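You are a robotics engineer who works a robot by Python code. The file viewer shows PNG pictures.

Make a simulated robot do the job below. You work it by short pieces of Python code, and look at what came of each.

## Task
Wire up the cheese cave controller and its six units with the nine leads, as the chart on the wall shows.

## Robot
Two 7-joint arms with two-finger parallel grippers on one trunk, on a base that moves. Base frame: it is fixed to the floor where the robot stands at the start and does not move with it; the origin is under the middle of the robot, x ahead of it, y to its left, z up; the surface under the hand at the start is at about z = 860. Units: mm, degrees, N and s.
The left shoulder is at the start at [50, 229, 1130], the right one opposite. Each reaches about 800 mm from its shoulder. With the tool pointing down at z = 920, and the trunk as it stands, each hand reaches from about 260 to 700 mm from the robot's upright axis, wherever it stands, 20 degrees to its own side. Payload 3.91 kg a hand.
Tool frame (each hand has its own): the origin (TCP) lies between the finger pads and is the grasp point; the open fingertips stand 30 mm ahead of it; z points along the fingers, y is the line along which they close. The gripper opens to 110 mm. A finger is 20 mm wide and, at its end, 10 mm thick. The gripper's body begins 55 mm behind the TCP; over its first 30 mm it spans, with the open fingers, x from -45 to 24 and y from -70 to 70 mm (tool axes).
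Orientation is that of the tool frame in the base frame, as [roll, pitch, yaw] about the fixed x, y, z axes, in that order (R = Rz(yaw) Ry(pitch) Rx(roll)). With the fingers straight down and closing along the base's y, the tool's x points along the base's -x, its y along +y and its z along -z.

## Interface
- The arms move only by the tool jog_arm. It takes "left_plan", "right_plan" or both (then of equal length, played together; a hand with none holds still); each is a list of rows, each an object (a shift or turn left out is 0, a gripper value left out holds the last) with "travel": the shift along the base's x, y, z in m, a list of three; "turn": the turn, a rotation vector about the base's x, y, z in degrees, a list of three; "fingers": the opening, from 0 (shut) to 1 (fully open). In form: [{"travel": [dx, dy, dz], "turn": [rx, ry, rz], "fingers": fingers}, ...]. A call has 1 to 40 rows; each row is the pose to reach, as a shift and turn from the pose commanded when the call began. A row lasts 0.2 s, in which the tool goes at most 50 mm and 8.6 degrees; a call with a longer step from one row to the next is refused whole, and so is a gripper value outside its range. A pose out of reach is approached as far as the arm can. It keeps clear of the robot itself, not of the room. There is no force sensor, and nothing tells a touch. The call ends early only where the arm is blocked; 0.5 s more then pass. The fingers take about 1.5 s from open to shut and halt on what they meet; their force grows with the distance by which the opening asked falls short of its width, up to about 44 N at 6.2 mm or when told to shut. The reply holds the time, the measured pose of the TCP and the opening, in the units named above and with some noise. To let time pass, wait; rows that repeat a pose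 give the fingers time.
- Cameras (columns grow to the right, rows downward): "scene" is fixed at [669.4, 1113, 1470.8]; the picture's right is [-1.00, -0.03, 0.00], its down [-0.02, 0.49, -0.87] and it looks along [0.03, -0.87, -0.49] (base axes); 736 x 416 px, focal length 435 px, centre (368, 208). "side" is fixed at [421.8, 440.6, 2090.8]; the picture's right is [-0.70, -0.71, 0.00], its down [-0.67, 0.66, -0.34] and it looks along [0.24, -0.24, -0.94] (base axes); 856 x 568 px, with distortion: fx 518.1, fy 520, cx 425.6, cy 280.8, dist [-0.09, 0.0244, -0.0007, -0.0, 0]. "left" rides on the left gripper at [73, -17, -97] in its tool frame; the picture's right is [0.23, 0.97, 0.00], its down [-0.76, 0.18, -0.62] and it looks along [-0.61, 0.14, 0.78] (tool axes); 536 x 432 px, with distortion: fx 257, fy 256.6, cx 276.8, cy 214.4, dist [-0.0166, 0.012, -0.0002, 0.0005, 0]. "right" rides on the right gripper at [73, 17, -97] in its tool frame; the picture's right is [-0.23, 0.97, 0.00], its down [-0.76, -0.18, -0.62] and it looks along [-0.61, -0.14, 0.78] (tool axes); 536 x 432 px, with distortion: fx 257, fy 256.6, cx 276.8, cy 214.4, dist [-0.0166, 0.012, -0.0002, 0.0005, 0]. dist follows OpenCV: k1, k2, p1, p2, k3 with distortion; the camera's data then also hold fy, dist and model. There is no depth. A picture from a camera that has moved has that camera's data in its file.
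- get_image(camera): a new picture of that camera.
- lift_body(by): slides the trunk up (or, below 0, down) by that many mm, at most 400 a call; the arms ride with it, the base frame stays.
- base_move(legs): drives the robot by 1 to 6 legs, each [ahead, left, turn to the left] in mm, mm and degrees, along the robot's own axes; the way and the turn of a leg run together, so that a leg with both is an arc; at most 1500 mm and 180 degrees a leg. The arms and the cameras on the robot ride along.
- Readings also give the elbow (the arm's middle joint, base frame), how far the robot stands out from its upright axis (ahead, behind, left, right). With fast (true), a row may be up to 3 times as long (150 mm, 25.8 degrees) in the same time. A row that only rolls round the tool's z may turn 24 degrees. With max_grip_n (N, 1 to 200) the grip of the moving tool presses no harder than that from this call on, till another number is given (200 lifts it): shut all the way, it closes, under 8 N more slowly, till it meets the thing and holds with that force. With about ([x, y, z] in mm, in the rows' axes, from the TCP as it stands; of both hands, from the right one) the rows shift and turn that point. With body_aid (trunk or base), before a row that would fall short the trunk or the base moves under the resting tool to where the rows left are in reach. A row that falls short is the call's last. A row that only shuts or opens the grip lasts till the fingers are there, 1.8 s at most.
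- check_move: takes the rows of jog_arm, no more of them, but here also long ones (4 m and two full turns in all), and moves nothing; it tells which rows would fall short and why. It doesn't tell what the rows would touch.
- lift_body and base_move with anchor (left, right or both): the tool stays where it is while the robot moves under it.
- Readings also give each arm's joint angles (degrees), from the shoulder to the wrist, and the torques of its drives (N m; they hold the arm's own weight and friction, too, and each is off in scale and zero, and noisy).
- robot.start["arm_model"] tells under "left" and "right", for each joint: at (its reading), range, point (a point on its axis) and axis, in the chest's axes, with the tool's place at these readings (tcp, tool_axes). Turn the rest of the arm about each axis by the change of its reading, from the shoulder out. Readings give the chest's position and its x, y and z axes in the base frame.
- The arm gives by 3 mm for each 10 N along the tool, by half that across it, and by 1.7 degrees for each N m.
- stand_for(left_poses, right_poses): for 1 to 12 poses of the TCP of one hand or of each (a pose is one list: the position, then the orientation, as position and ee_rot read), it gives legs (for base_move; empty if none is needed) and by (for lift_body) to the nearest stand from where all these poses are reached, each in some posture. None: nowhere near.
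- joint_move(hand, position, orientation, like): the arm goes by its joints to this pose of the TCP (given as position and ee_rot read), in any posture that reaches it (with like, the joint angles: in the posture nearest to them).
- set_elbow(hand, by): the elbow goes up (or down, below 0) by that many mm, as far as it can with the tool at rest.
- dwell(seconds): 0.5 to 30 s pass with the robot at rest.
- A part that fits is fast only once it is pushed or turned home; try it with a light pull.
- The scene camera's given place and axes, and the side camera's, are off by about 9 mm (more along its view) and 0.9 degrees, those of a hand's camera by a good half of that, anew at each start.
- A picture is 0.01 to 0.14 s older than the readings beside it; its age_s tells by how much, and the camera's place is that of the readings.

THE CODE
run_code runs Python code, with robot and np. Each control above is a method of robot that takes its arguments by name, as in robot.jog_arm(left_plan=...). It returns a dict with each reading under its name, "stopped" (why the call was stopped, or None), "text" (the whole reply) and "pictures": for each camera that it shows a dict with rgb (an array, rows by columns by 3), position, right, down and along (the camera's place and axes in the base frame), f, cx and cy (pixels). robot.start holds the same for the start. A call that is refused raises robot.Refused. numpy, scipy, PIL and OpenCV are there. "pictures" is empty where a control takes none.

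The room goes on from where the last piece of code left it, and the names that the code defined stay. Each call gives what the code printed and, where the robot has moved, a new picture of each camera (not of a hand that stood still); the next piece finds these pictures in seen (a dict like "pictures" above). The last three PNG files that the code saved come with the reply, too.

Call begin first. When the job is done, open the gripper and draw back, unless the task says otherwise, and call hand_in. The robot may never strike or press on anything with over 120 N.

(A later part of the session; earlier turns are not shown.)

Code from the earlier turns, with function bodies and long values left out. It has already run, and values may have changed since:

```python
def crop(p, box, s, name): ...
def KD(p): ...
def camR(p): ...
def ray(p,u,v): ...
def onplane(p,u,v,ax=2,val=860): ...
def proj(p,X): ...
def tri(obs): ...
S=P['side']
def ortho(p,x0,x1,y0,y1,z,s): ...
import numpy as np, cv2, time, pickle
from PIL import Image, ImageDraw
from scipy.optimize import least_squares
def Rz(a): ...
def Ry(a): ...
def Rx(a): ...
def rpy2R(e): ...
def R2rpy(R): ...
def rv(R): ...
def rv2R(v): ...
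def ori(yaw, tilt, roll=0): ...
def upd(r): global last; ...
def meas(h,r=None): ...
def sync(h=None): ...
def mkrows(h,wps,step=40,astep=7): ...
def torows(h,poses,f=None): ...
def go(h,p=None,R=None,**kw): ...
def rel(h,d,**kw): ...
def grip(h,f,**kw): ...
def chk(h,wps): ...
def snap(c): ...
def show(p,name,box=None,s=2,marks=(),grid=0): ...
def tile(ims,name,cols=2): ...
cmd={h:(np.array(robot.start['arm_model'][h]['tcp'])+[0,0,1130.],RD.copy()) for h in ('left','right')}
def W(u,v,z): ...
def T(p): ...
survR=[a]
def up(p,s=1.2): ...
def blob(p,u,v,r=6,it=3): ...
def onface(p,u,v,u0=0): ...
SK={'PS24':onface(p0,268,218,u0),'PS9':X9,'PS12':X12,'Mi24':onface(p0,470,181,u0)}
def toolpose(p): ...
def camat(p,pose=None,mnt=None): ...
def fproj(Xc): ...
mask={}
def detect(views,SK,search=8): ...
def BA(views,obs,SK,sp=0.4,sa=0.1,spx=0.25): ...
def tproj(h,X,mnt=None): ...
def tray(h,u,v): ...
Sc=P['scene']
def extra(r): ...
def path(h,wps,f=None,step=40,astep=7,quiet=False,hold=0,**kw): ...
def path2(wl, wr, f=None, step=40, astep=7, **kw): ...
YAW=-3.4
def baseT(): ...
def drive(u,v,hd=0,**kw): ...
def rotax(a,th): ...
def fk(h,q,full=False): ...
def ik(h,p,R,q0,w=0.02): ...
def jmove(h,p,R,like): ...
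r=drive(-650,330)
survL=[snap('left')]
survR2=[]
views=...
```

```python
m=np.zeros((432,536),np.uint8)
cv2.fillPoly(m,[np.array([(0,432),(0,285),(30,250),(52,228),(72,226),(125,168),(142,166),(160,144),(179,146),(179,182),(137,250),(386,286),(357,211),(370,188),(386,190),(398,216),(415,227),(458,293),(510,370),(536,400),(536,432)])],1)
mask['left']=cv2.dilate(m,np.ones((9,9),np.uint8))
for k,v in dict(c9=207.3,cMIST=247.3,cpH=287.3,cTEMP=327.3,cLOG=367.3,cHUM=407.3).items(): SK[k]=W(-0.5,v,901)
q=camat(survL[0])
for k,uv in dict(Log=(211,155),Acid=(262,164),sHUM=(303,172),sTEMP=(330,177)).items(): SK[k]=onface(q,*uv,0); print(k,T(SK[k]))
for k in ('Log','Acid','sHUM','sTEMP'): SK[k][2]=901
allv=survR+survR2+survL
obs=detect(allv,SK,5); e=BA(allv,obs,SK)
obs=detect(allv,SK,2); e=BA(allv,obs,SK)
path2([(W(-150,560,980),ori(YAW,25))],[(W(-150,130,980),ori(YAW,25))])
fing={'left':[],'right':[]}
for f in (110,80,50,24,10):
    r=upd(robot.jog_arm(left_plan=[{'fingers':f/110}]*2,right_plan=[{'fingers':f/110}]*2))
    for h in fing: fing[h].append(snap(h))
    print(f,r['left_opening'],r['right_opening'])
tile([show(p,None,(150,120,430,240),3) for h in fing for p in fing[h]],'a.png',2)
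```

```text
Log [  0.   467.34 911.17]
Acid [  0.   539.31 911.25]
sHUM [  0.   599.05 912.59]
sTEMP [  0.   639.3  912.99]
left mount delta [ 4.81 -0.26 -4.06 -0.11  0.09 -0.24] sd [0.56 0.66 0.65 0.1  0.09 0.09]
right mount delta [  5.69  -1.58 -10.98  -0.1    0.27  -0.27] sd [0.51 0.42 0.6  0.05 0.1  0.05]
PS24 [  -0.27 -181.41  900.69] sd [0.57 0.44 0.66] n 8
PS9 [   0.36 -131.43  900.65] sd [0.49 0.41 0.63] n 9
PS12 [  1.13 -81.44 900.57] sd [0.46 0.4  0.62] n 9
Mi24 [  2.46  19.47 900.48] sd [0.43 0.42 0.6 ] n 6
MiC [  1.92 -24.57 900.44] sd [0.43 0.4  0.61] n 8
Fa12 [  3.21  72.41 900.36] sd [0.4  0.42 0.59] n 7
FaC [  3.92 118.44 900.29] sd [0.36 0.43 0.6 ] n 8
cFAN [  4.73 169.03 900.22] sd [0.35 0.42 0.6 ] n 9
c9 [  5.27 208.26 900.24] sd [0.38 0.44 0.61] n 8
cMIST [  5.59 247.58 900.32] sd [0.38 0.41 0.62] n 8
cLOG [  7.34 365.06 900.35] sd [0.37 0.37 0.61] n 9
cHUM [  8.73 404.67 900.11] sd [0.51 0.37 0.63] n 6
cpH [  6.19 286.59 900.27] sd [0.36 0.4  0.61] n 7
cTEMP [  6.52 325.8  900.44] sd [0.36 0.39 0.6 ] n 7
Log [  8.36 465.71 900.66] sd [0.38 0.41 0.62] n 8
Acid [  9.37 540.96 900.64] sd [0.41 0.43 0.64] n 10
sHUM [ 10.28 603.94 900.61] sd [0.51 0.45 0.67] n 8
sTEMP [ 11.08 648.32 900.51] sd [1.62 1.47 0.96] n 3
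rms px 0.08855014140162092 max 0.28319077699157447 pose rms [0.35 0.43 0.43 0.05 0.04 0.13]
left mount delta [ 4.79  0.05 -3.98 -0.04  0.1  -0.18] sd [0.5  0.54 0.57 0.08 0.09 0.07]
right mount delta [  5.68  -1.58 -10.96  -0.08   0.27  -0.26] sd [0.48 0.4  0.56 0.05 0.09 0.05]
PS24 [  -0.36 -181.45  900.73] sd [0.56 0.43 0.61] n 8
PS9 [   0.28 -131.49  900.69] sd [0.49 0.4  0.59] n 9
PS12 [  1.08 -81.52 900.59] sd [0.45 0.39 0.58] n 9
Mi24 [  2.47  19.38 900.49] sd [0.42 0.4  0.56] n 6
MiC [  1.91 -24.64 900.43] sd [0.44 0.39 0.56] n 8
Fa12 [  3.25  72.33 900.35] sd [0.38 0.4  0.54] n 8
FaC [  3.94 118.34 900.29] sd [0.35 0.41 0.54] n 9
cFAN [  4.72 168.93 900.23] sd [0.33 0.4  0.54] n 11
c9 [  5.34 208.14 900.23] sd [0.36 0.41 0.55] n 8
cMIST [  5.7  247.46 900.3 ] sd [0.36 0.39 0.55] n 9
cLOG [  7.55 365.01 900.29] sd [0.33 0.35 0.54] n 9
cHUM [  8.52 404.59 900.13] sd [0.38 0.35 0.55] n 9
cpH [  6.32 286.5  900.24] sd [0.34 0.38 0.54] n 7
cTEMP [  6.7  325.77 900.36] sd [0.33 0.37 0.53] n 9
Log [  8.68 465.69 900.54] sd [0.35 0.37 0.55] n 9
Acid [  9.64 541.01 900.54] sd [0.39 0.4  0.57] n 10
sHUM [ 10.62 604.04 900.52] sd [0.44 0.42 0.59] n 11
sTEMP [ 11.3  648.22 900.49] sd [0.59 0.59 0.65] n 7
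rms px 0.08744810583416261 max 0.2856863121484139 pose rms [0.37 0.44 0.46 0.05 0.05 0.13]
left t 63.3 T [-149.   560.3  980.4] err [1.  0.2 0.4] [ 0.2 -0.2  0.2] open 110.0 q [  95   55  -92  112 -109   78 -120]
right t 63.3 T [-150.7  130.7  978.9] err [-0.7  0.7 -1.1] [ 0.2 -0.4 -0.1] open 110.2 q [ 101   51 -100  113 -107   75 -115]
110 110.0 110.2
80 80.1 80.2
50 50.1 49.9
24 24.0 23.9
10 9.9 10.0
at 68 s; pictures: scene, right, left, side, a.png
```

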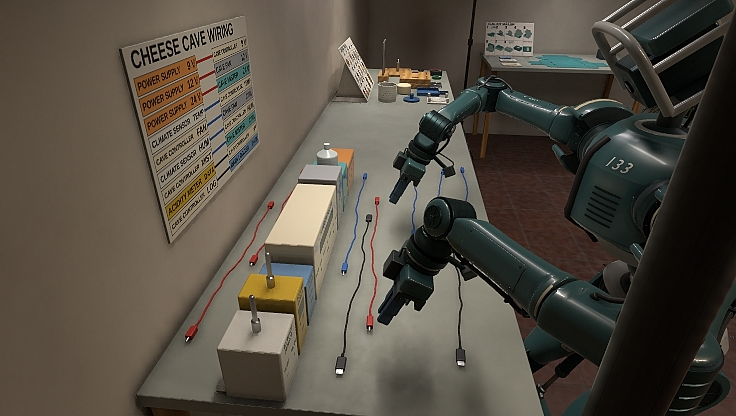

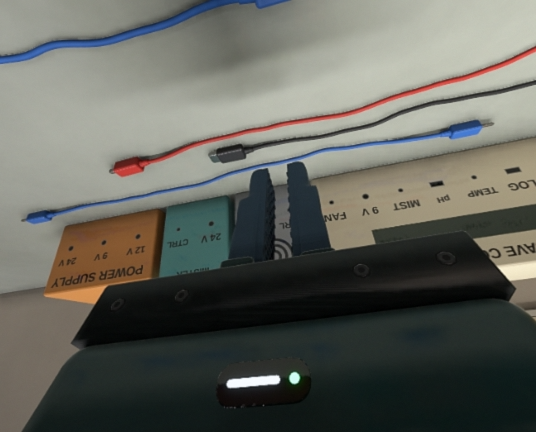

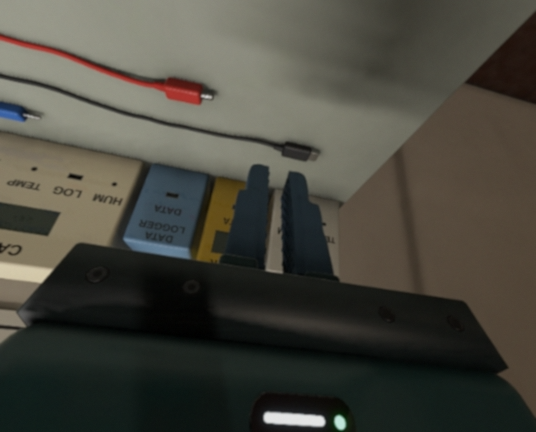

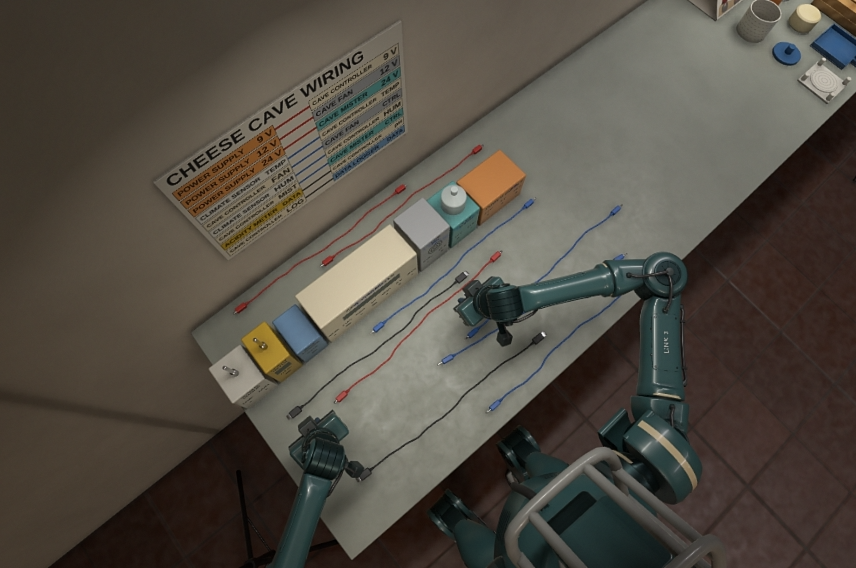

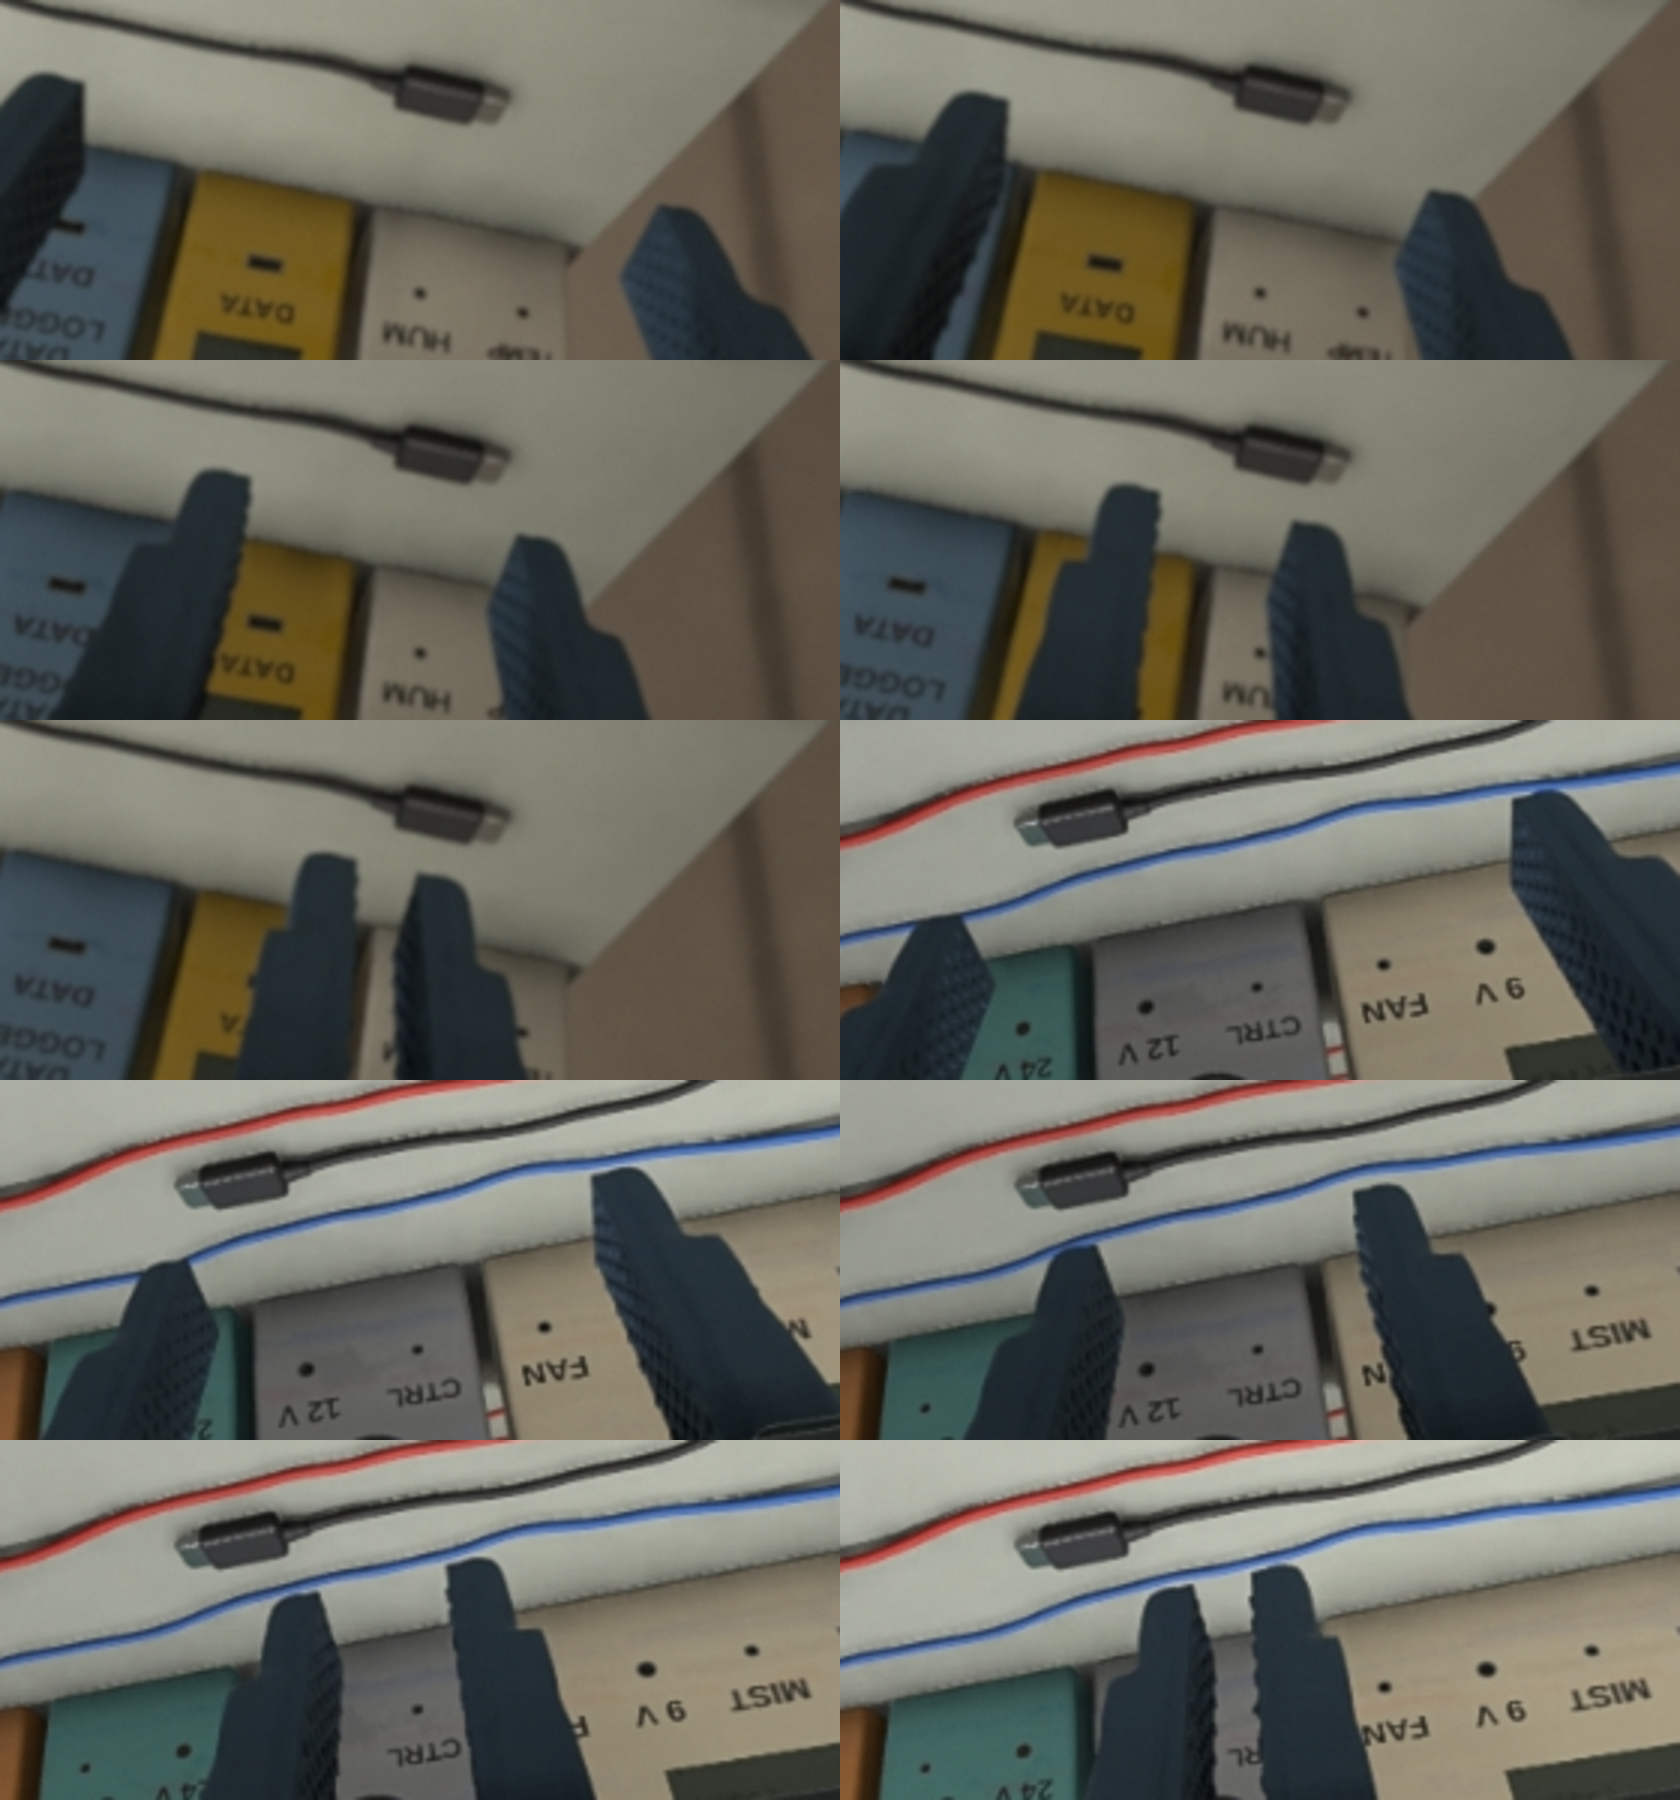

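```python
X=np.array(list(SK.values())); c=np.polyfit(X[:,1],X[:,0],1); YAW=-np.degrees(np.arctan(c[0])); O=np.array([c[1],0,0]); print(YAW,O)
for k in sorted(SK,key=lambda k:SK[k][1]): print(k,T(SK[k]).round(1),end='; ')
print()
for nm,vs in (('R1',survR),('R2',survR2),('L',survL)):
    print(nm,np.mean([np.r_[p['pose'][0]-toolpose(p)[0],rv(p['pose'][1]@toolpose(p)[1].T)] for p in vs],0))
FC={'left':[(110,177.3,147.3,369.7,188.3),(80.1,205.7,153,346.7,183.3),(50.1,233.3,159.3,322.7,178.3),(24,256.7,164,301.3,173.3),(10,268.7,166.3,289,171)],
'right':[(110.2,189.8,184.3,373.7,146),(80.2,212,180,346.7,151.7),(50,235.3,174.7,321,157),(24,256.3,170.3,298.3,161.3),(10,267.3,168.3,286.7,164)]}
for h in FC:
    def res(x): return np.concatenate([(tproj(h,[(x[0],x[1]-f/2-x[3],x[2]),(x[0],x[1]+f/2+x[3],x[2])]).ravel()-[a,b,c_,d]) for f,a,b,c_,d in FC[h]])
    s=least_squares(res,[10,0,30,0]); print(h,s.x,np.abs(s.fun).max())
# plug views
def zoomon(p,X,r=40,s=6,marks=(),grid=10):
    q=camat(p) if p['cam'] in cmd else p; u,v=proj(q,X)[0]
    return show(p,None,(u-r,v-r*0.75,u+r,v+r*.75),s,[tuple(m) for m in (proj(q,marks) if len(marks) else [])],grid)
Xr=np.array([672,472,866.]);Xk=np.array([720,574,864.]);Xb=np.array([733,296,865.])
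tile([zoomon(survL[i],Xr,50,6) for i in (7,9,4)]+[zoomon(survL[i],Xk,50,6) for i in (1,6,9)]+[zoomon(survR2[i],Xb,50,6) for i in (1,2,5)],'a.png',3)
```

```text
-4.20671527325149 [754.26   0.     0.  ]
PS24 [  -0.1 -181.6  900.7]; PS9 [  -0.1 -131.6  900.7]; PS12 [ -0.  -81.7 900.6]; MiC [  0.  -24.8 900.4]; Mi24 [ -0.1  19.2 900.5]; Fa12 [ -0.   72.2 900.3]; FaC [  0.  118.2 900.3]; cFAN [  0.1 168.8 900.2]; c9 [  0.2 208.  900.2]; cMIST [ -0.  247.3 900.3]; cpH [  0.  286.4 900.2]; cTEMP [ -0.1 325.7 900.4]; cLOG [  0.2 364.9 900.3]; cHUM [  0.6 404.5 900.1]; Log [ -0.1 465.6 900.5]; Acid [ -0.2 540.9 900.5]; sHUM [ -0.1 604.  900.5]; sTEMP [ -0.1 648.2 900.5]; 
R1 [ 0.03  0.12  0.03  0.03  0.   -0.04]
R2 [ 0.08 -0.11 -0.05 -0.02  0.01  0.  ]
L [-0.06 -0.03 -0.03 -0.01  0.    0.02]
left [10.51  0.1  28.5   0.94] 0.3717791998663529
right [ 9.16  0.04 29.31  0.92] 0.5091518769249319
at 68 s; pictures: a.png
```

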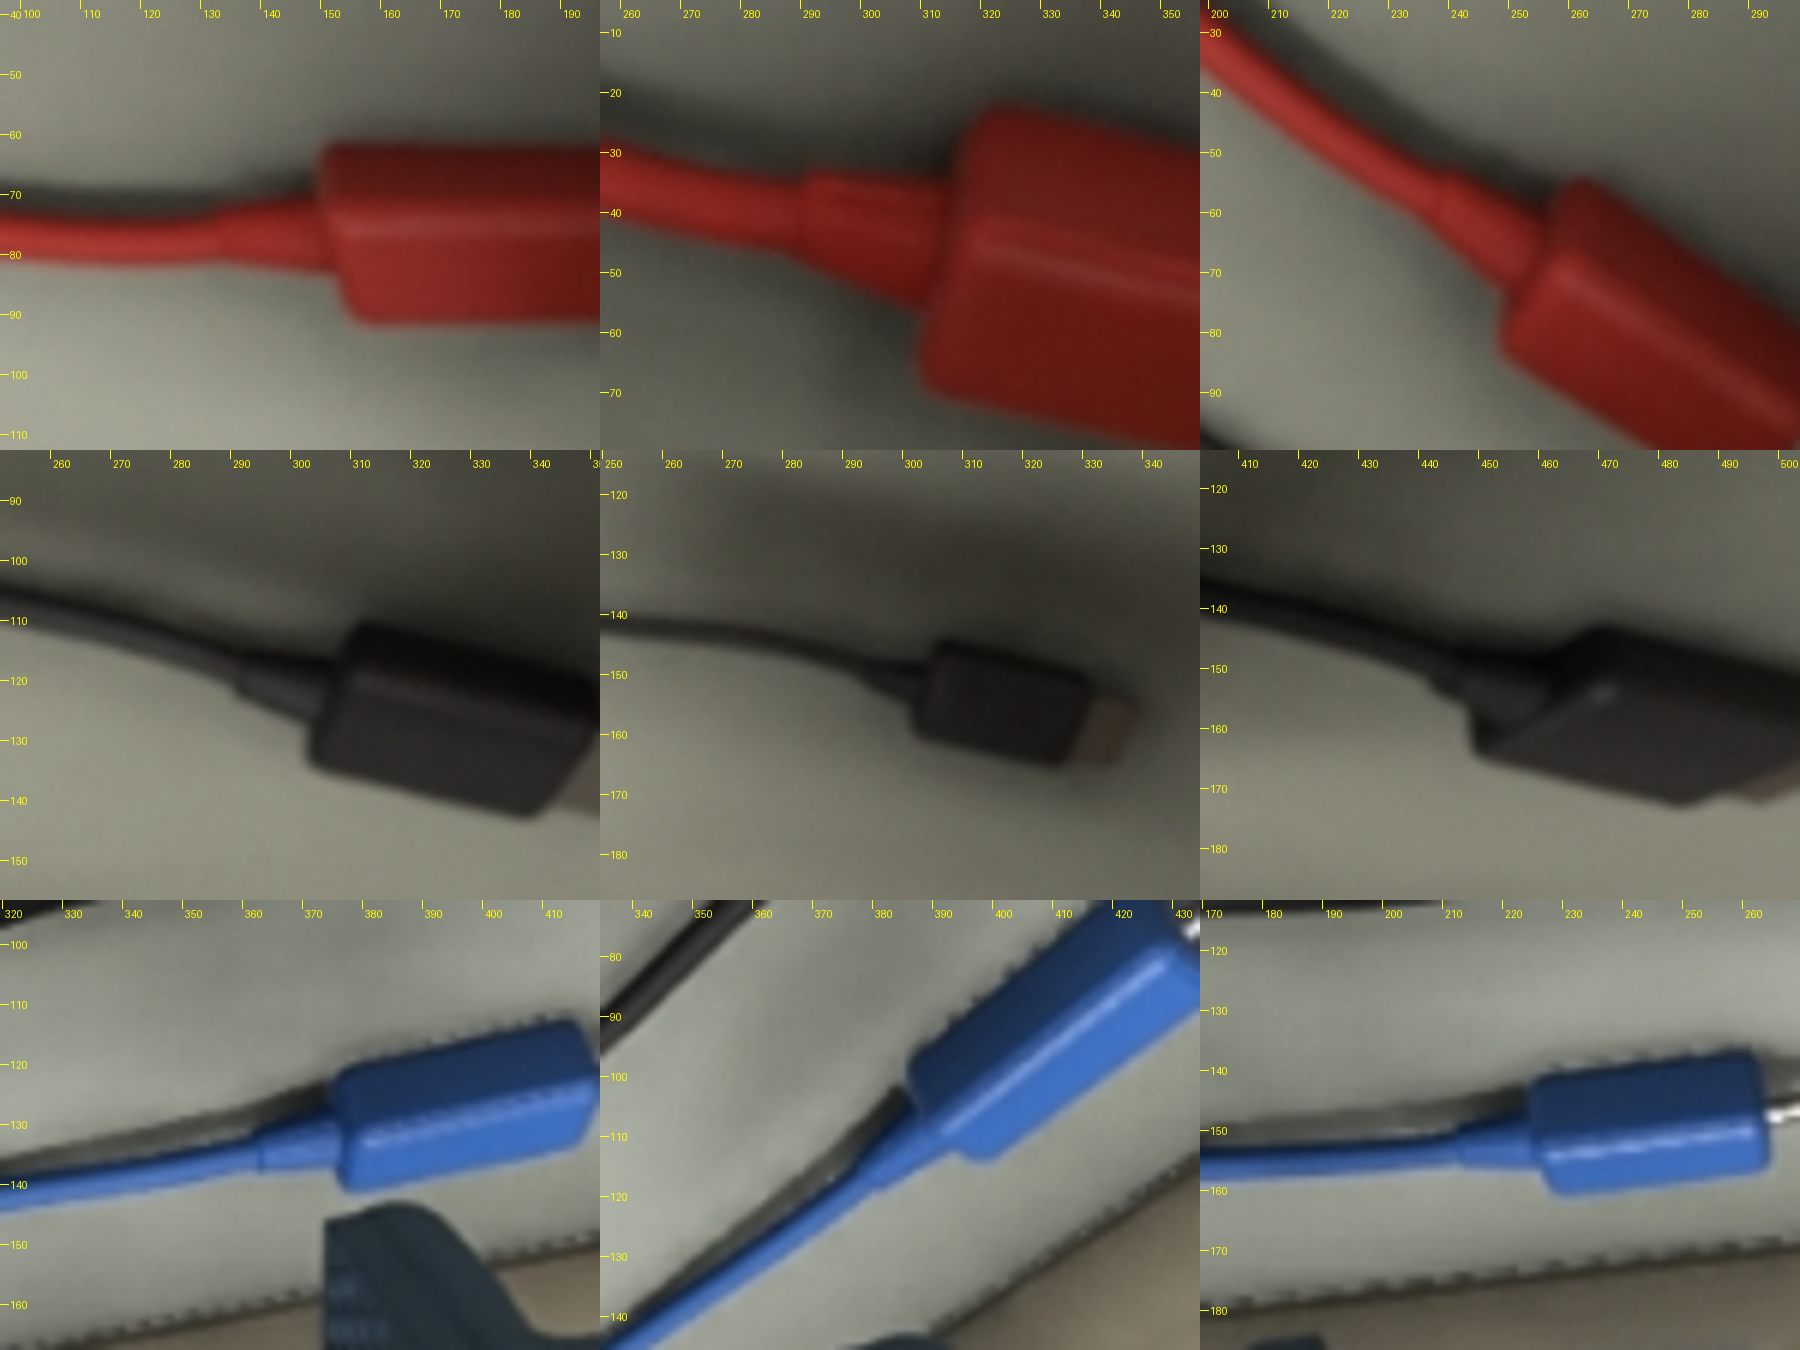

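```python
def rect(p,org,ea,eb,a0,a1,b0,b1,s,name=None,tick=10):
    # picture of a plane: a runs to the right, b upward
    q=camat(p) if p['cam'] in cmd else p
    A,B=np.meshgrid(a0+(np.arange(int((a1-a0)*s))+.5)/s,b1-(np.arange(int((b1-b0)*s))+.5)/s)
    X=org+A.reshape(-1,1)*ea+B.reshape(-1,1)*eb
    if p['cam'] in cmd:
        Xc=(X-q['position'])@camR(q); uv=fproj(Xc); uv[Xc[:,2]<1]=-10
    else: uv=proj(q,X)
    uv=uv.reshape(A.shape+(2,)).astype(np.float32)
    im=Image.fromarray(cv2.remap(p['rgb'],uv[...,0],uv[...,1],cv2.INTER_CUBIC)); d=ImageDraw.Draw(im)
    if tick:
        for a in np.arange(np.ceil(a0/tick)*tick,a1,tick): x=(a-a0)*s; d.line([x,0,x,7],fill=(255,255,0)); d.text((x+2,7),'%g'%a,fill=(255,255,0))
        for b in np.arange(np.ceil(b0/tick)*tick,b1,tick): y=(b1-b)*s; d.line([0,y,7,y],fill=(255,255,0)); d.text((9,y-5),'%g'%b,fill=(255,255,0))
    if name: im.save(name)
    return im
EU,EV,EZ=Rz(YAW).T
def face(p,v0,v1,z0=850,z1=920,s=8,u=0): return rect(p,W(u,0,0),-EV,EZ,-v1,-v0,z0,z1,s)
tile([face(survR2[1],195,305),face(survR2[5],310,420),face(survL[10],310,420),face(survL[9],450,560)],'a.png',2)
tile([face(survR2[6],370,680,850,1000,3),face(survR2[5],130,440,850,1000,3),face(survR[-1],-240,70,850,1000,3),face(seen['right']|{'cam':'right','meas':meas('right')},-140,170,850,1000,3)],'b.png',2)
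```

```text
at 68 s; pictures: a.png, b.png
```

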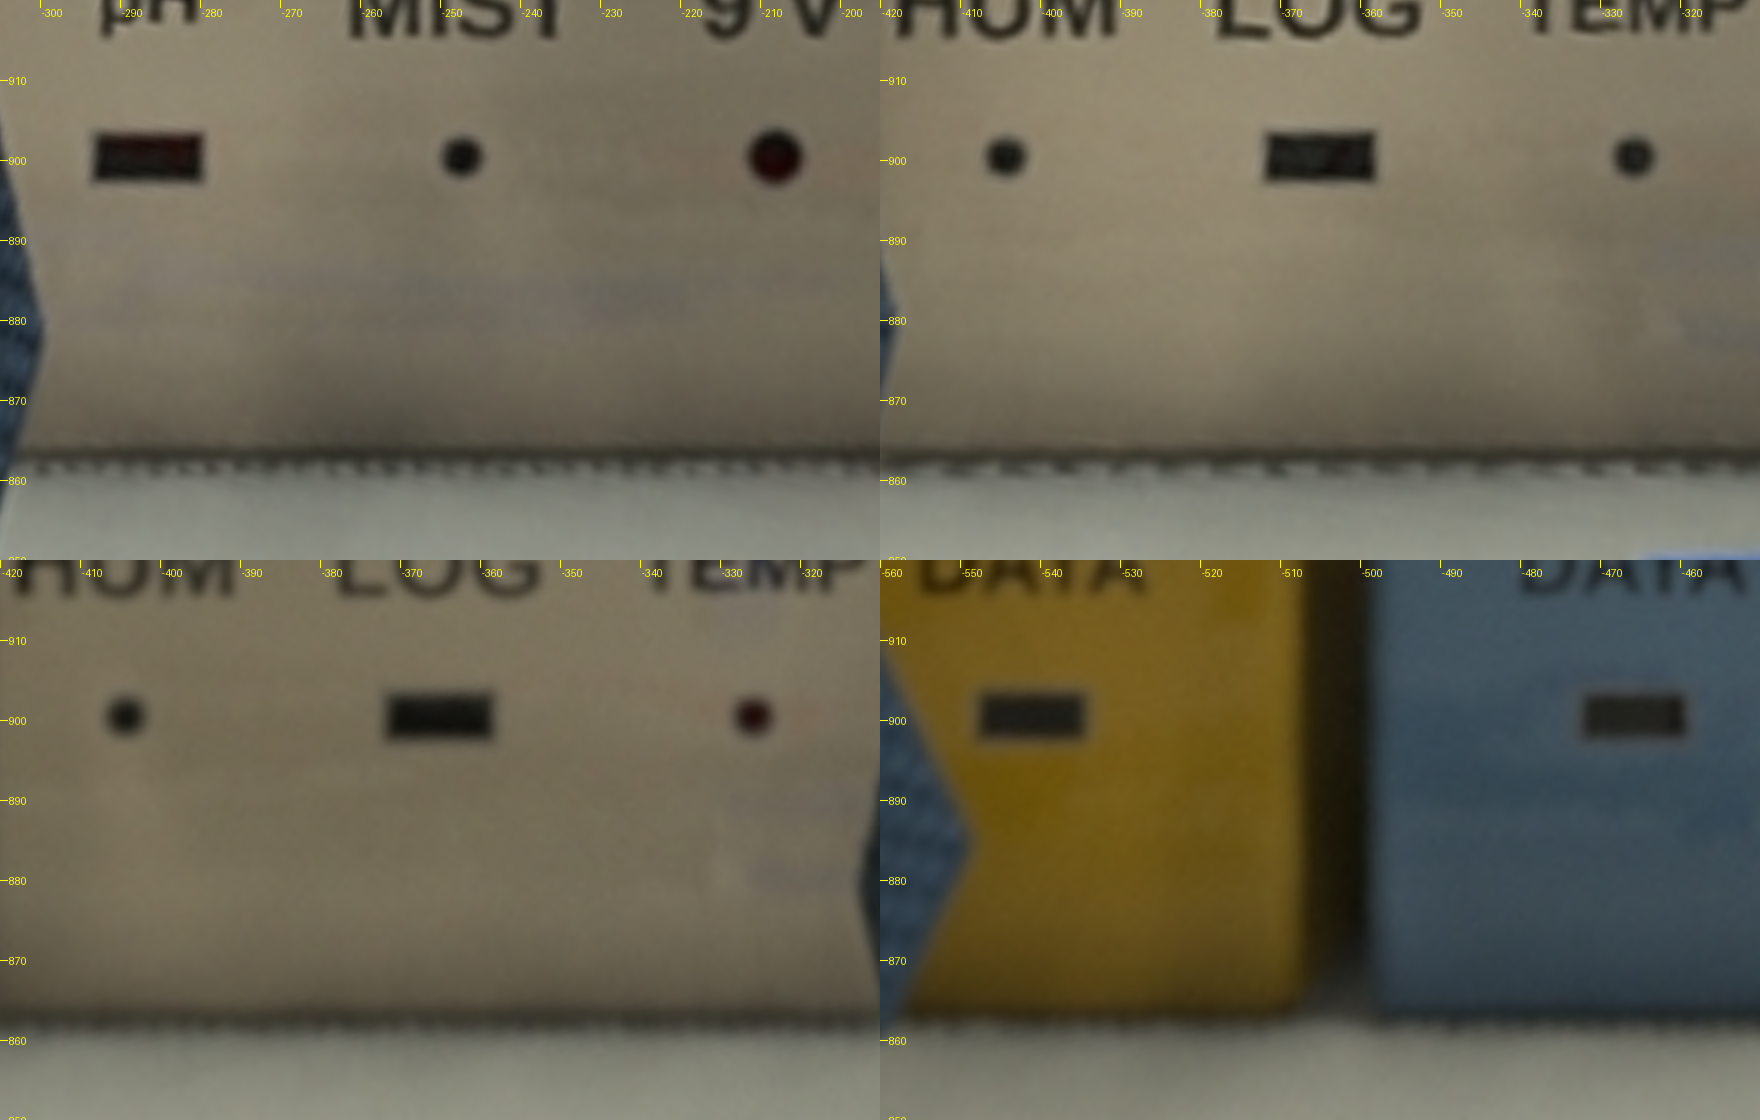

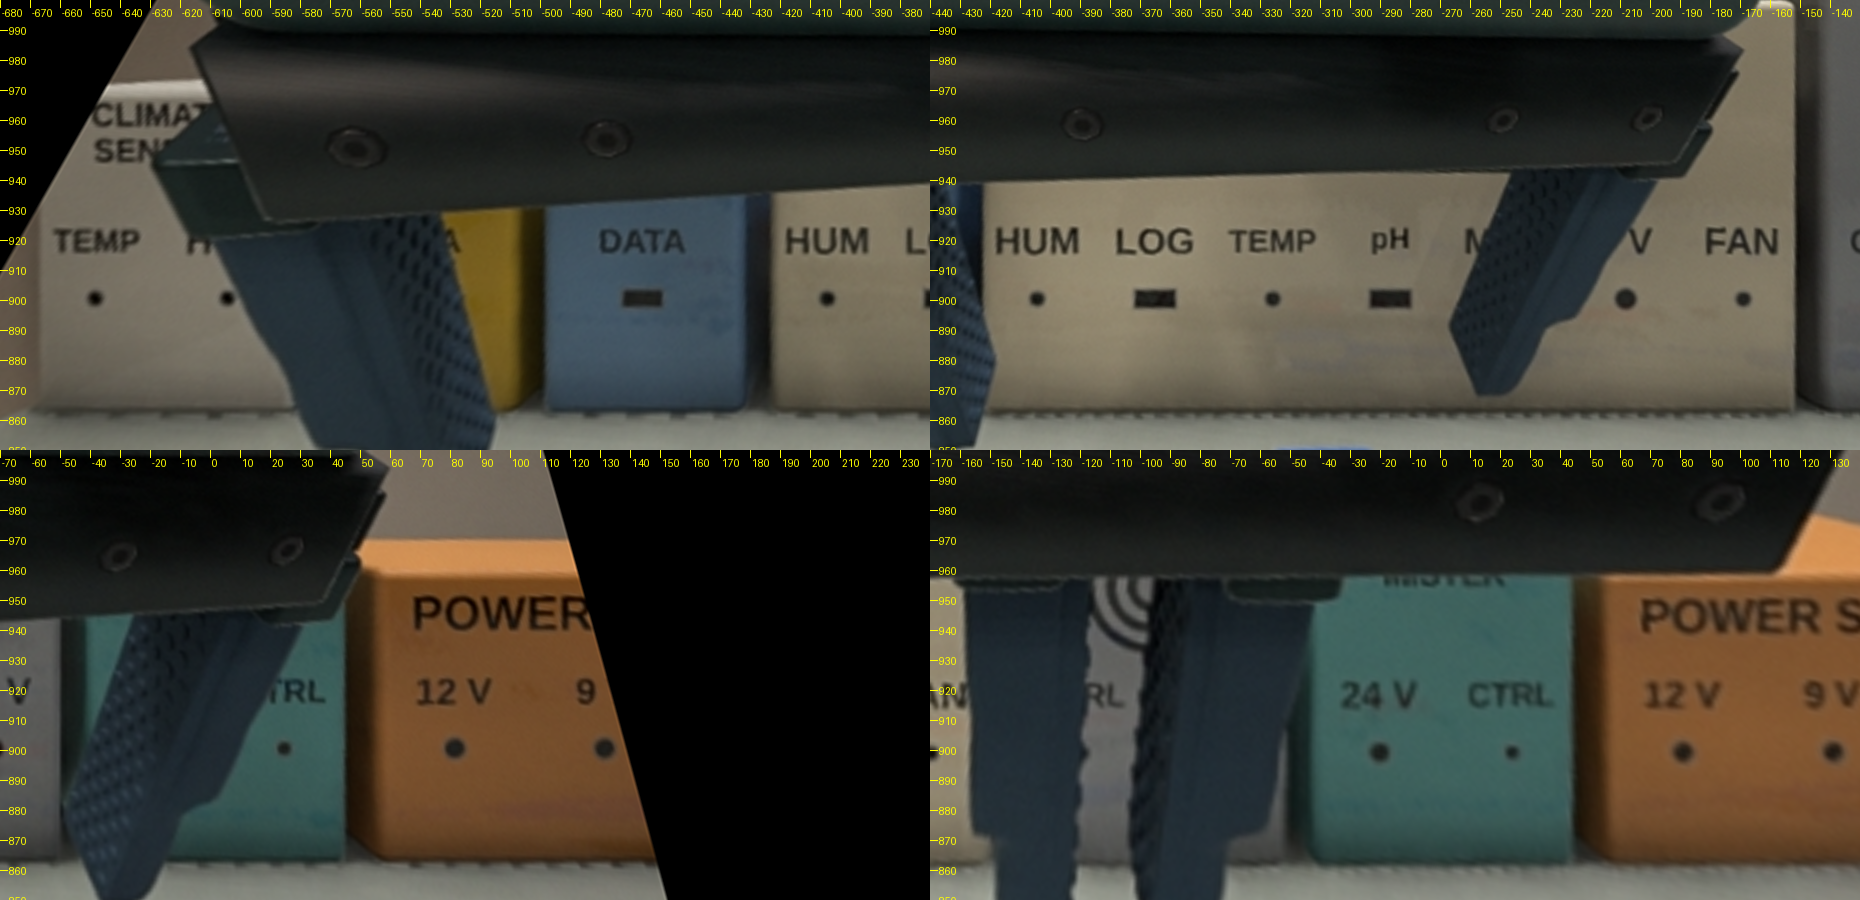

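```python
from scipy.ndimage import map_coordinates
from scipy.spatial import ConvexHull
_s=np.random.RandomState(0).randn(400,3); _s/=np.linalg.norm(_s,axis=1)[:,None]; _s=np.r_[_s,np.eye(3),-np.eye(3)]
def boxpts(L,Wd,H,r):
    return np.sign(_s+1e-9)*(np.array([L,Wd,H])/2-r)+_s*r
def conepts(x0,x1,r0,r1,ry=None):
    a=np.linspace(0,2*np.pi,24,endpoint=False)
    return np.r_[np.c_[np.full(24,x0),r0*np.cos(a),r0*np.sin(a)],np.c_[np.full(24,x1),r1*np.cos(a),r1*np.sin(a)]]
def chan(rgb,col):
    a=rgb.astype(float)
    if col=='r': return np.clip((a[...,0]-(a[...,1]+a[...,2])/2)/(a.sum(2)/3+25),0,.8)
    if col=='b': return np.clip((a[...,2]-a[...,0])/(a.sum(2)/3+25),0,.6)
    return -np.log(a.mean(2)+25)
def cproj(q,X): return fproj((X-q['position'])@q['R'])
def prep(p,col):
    q=camat(p); q['R']=camR(q); q['ch']=cv2.GaussianBlur(chan(p['rgb'],col),(0,0),0.6); return q
def fingmask(h,op):
    m=np.zeros((432,536),np.uint8); w=op/2+.9
    for s in(-1,1):
        for (z0,z1,th) in((-55,8,18),(8,29.5,10)):
            uv=tproj(h,[(x,s*y,z) for x in(-10.5,10.5) for y in(w,w+th) for z in(z0,z1)])
            cv2.fillConvexPoly(m,np.round(uv[ConvexHull(uv).vertices]).astype(np.int32),1)
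    uv=tproj(h,[(x,y,z) for x in(-24,18) for y in(-70,70) for z in(-53,-70)]); cv2.fillConvexPoly(m,np.round(uv[ConvexHull(uv).vertices]).astype(np.int32),1)
    return cv2.dilate(m,np.ones((7,7),np.uint8))
def plugpose(x): return np.array(x[:3]),Rz(x[3])@Ry(x[4])@Rx(x[5])
def edges(q,x,col,rng):
    c,R=plugpose(x); L,Wd,H,r=x[6:10]
    uv=cproj(q,c+boxpts(L,Wd,H,r)@R.T); hv=uv[ConvexHull(uv).vertices]
    ex=[cproj(q,c+conepts(-L/2,-L/2-14,3.6,2.8)@R.T)]
    ex.append(cproj(q,c+(conepts(L/2,L/2+12,2.8,2.8) if col!='k' else np.array([(a,b,d) for a in(L/2,L/2+12) for b in(-6,6) for d in(-2.3,2.3)]))@R.T))
    ex=[e[ConvexHull(e).vertices].astype(np.float32) for e in ex]
    hv=np.r_[hv,hv[:1]]; sl=np.r_[0,np.cumsum(np.linalg.norm(np.diff(hv,axis=0),axis=1))]
    out=[]; ts=np.arange(-rng,rng+.01,.25)
    if 'fm' not in q: q['fm']=fingmask(q['cam'],q['open'])
    for s in np.arange(0,sl[-1],1.5):
        i=np.searchsorted(sl,s,'right')-1; t=(hv[i+1]-hv[i])/(sl[i+1]-sl[i]); pt=hv[i]+t*(s-sl[i]); n=np.array([t[1],-t[0]])
        if not(5<pt[0]<530 and 5<pt[1]<425) or q['fm'][int(pt[1]),int(pt[0])]: continue
        if any(cv2.pointPolygonTest(e,(float(pt[0]+n[0]*1.5),float(pt[1]+n[1]*1.5)),True)>-1 for e in ex): continue
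        pr=map_coordinates(q['ch'],[pt[1]+n[1]*ts,pt[0]+n[0]*ts],order=1); g=-np.gradient(pr)*4; g=np.convolve(g,[.25,.5,.25],'same'); j=g.argmax()
        if j<2 or j>len(ts)-3 or g[j]<0.04: continue
        w=np.clip(g[max(j-5,0):j+6]-g[j]*.6,0,None); d=(w*ts[max(j-5,0):j+6]).sum()/w.sum()
        out.append(np.r_[pt+n*d,n])
    return np.array(out).reshape(-1,4)
def fitplug(views,x0,col,free,rngs=(8,5,3,2),sig=None,vis=None,pr=True):
    qs=[prep(p,col) for p in views]; x=np.array(x0,float); x0=x.copy()
    sig=np.array([20,20,5,20,5,5,5,5,5,1.]) if sig is None else np.array(sig,float)
    for rng in rngs:
        E=[edges(q,x,col,rng) for q in qs]
        def res(y):
            z=x.copy(); z[free]=y; c,R=plugpose(z); X=c+boxpts(*z[6:10])@R.T; o=[]
            for q,e in zip(qs,E):
                if len(e): o.append(((cproj(q,X)@e[:,2:].T).max(0)-(e[:,:2]*e[:,2:]).sum(1))/0.5)
            return np.r_[np.concatenate(o),((z-x0)/sig)[free]*2]
        s=least_squares(res,x[free],loss='soft_l1',diff_step=None); x[free]=s.x
    if pr: print('fit',T(x[:3]),'yaw',round(x[3]-YAW,1),x[4:],'n',[len(e) for e in E],'medres',np.median(np.abs(s.fun)).round(2)*.5)
    if vis:
        ims=[]
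        for p,q,e in zip(views,qs,E):
            c,R=plugpose(x); u,v=cproj(q,c[None])[0]; box=[int(u-50),int(v-35),int(u-50)+100,int(v-35)+70]; im=show(p,None,box,5); d=ImageDraw.Draw(im)
            TT=lambda w:[tuple(a) for a in ((w+.5-box[:2])*5-.5)]
            uv=cproj(q,c+boxpts(*x[6:10])@R.T); d.polygon(TT(uv[ConvexHull(uv).vertices]),outline=(0,255,0))
            for a in TT(e[:,:2]): d.ellipse([a[0]-1,a[1]-1,a[0]+1,a[1]+1],fill=(255,255,0))
            ims.append(im)
        if isinstance(vis,str): tile(ims,vis,min(4,len(ims)))
        else: vis+=ims
    return x
def cen(p,col,u,v,r=25):
    c=chan(p['rgb'],col); m=(c>(0.3 if col!='k' else -np.log(75))).astype(np.uint8); d=cv2.distanceTransform(m,cv2.DIST_L2,5)
    yy,xx=np.mgrid[:432,:536]; d[np.hypot(xx-u,yy-v)>r]=0; w=d>d.max()*.7; return xx[w].mean(),yy[w].mean()
def initp(views,col,X):
    return tri([(camat(p),*cen(p,col,*proj(camat(p),X)[0],30)) for p in views])
vr=[survL[i] for i in (2,4,5,6,7,8,9)]+[survR2[6]]; vk=[survL[i] for i in (1,2,3,6,7,9)]; vb=[survR2[i] for i in (1,2,4,5,6)]+[survL[i] for i in (8,10,11)]
fr=[0,1,2,3,4,6,7,8,9]
xr=fitplug(vr,np.r_[initp(vr,'r',Xr),YAW+90,0,0,28,13,12,1.5],'r',fr,vis='a.png')
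xb=fitplug(vb,np.r_[initp(vb,'b',Xb),YAW+90,0,0,28,12,10,1.5],'b',fr,vis='b.png')
xk=fitplug(vk,np.r_[Xk+[8,8,2],YAW+90,0,0,28,16,8,1.5],'k',fr,rngs=(12,8,5,3,2),vis='c.png')
```

```text
fit [-117.69  481.14  867.2 ] yaw 94.0 [ 0.11  0.   27.54 11.94 12.76  2.26] n [63, 87, 59, 54, 83, 68, 90, 81] medres 0.2
fit [-42.13 310.93 866.5 ] yaw 91.8 [-0.59  0.   27.53 11.   11.8   2.45] n [54, 80, 40, 60, 58, 50, 74, 65] medres 0.165
fit [-76.46 586.49 864.98] yaw 91.1 [-0.08  0.   27.32 15.95  8.4   2.43] n [64, 54, 50, 40, 44, 67] medres 0.235
at 68 s; pictures: a.png, b.png, c.png
```

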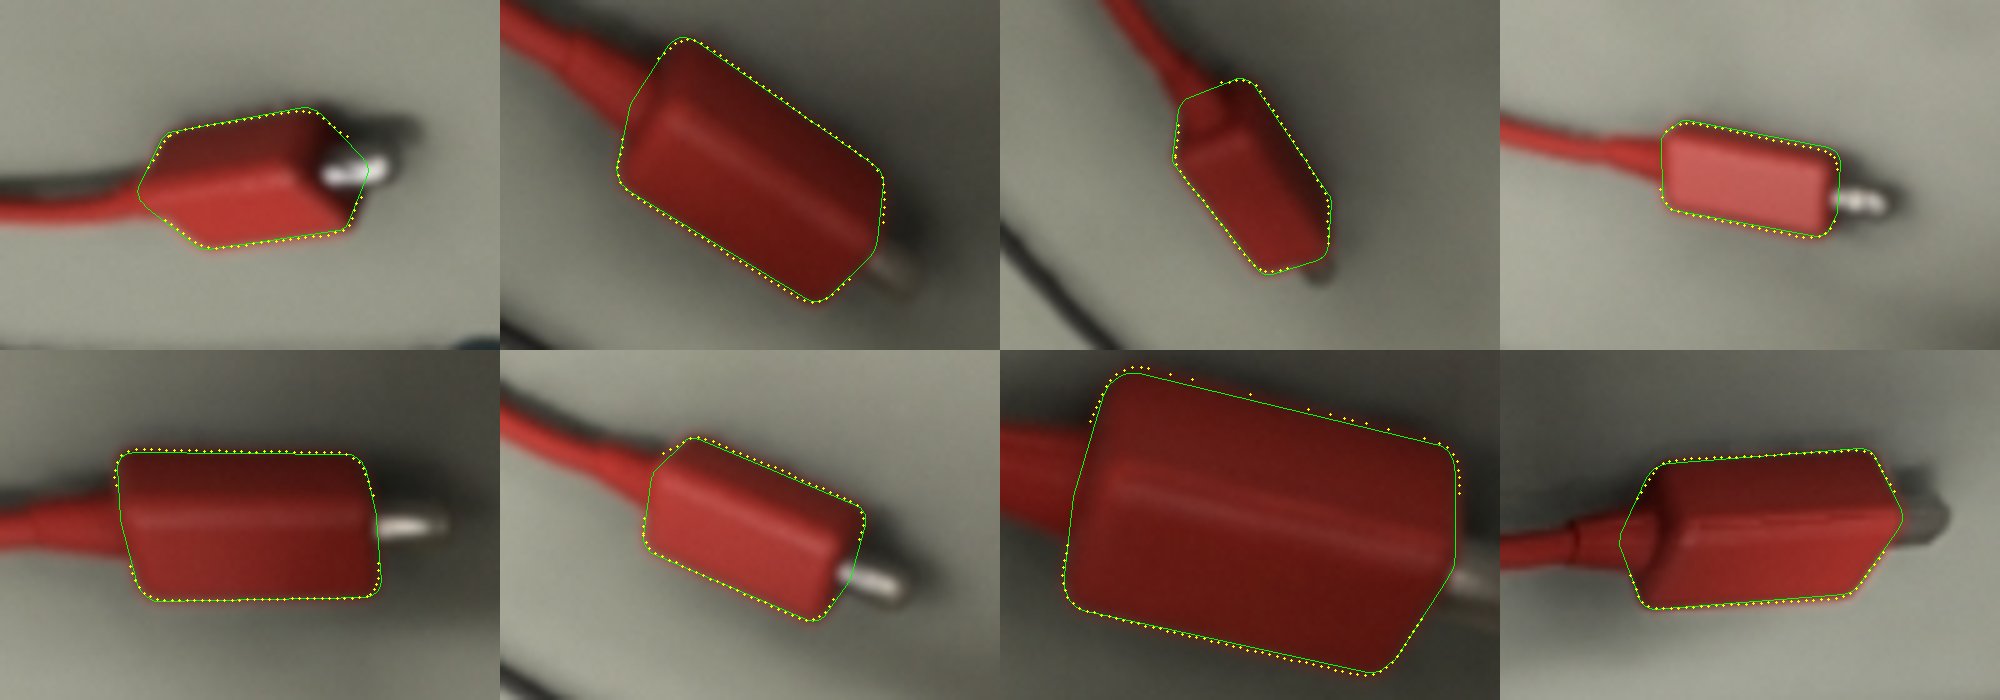

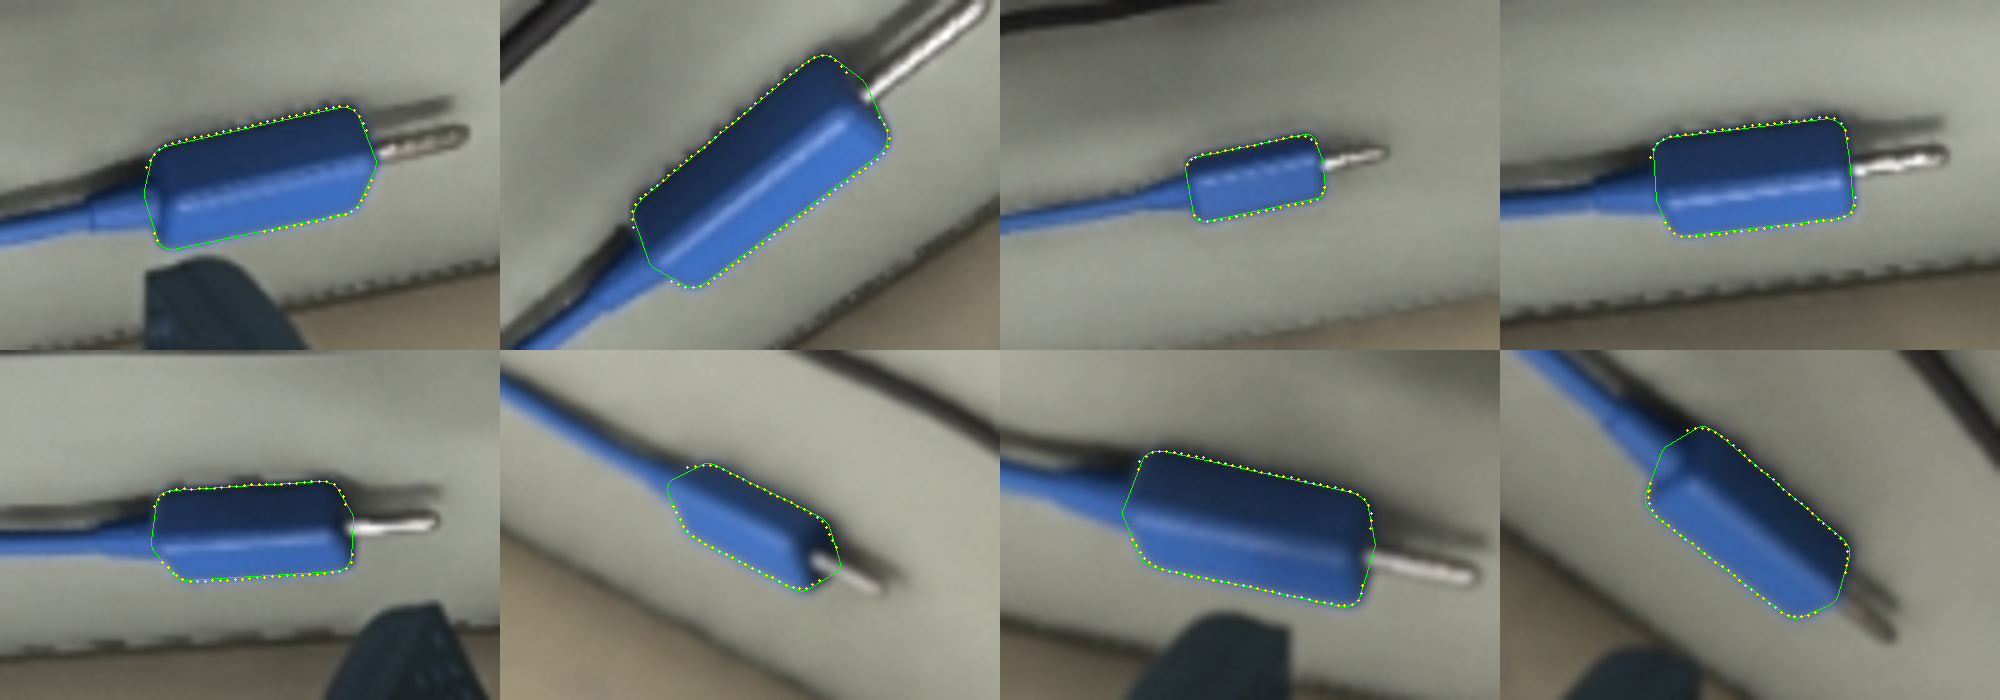

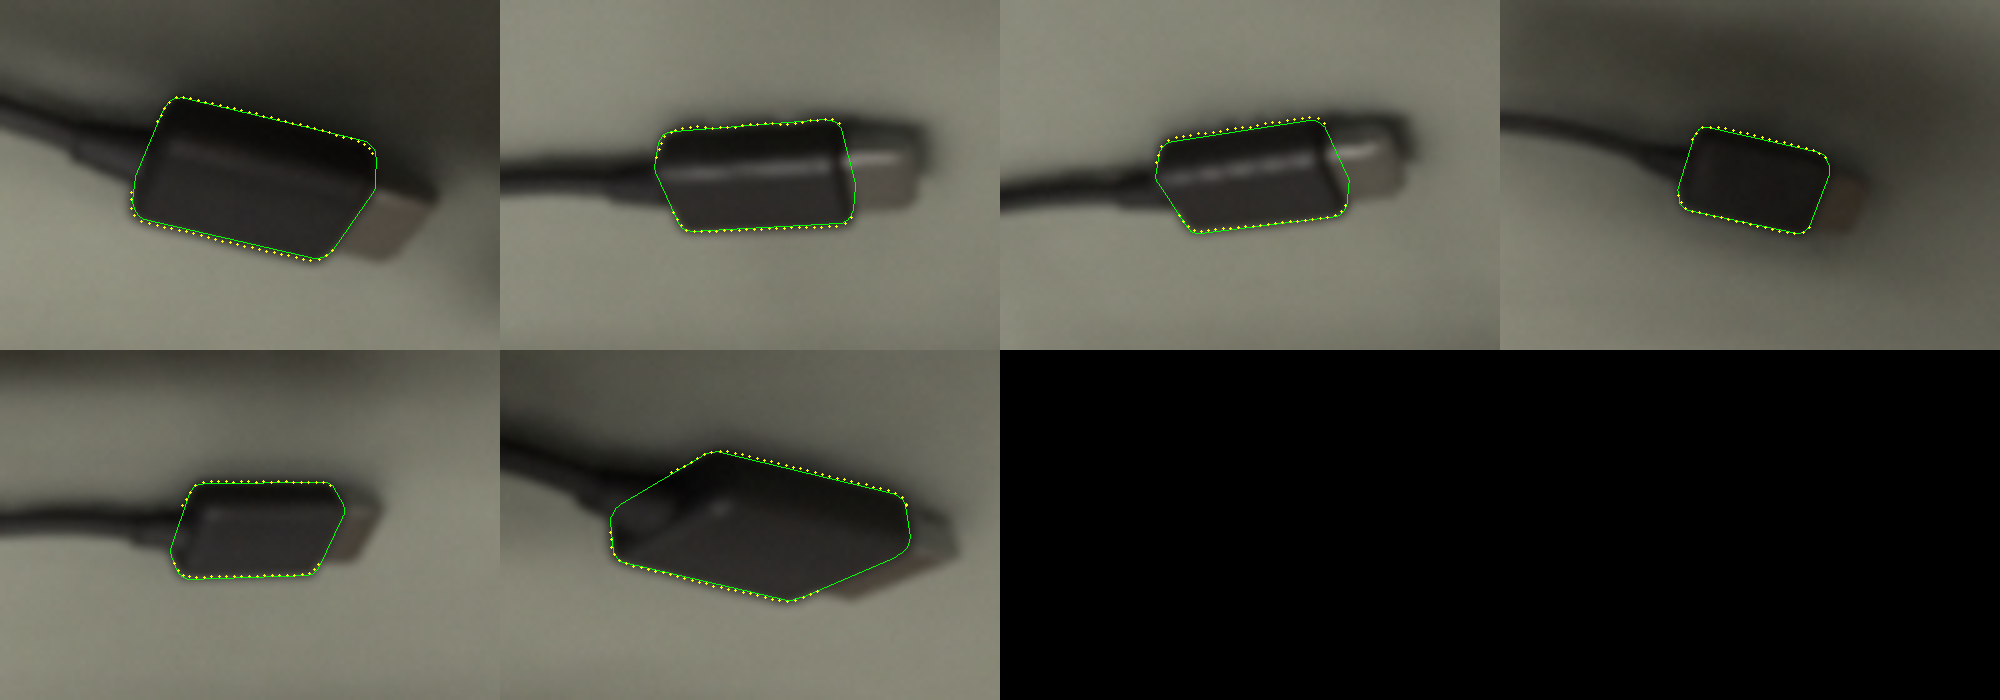

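```python
def plugview(p,x,s=9,a0=-30,a1=35,b=14):
    c,R=plugpose(x); return rect(p,c,R[:,0],R[:,1],a0,a1,-b,b,s,tick=5)
tile([plugview(vr[i],xr) for i in (3,4,7)]+[plugview(vb[i],xb) for i in (0,2,3)]+[plugview(vk[i],xk) for i in (0,1,3)],'a.png',3)
xk2=None
show(survR[7],'b.png',(400,40,536,130),10)
```

```text
at 68 s; pictures: a.png, b.png
```

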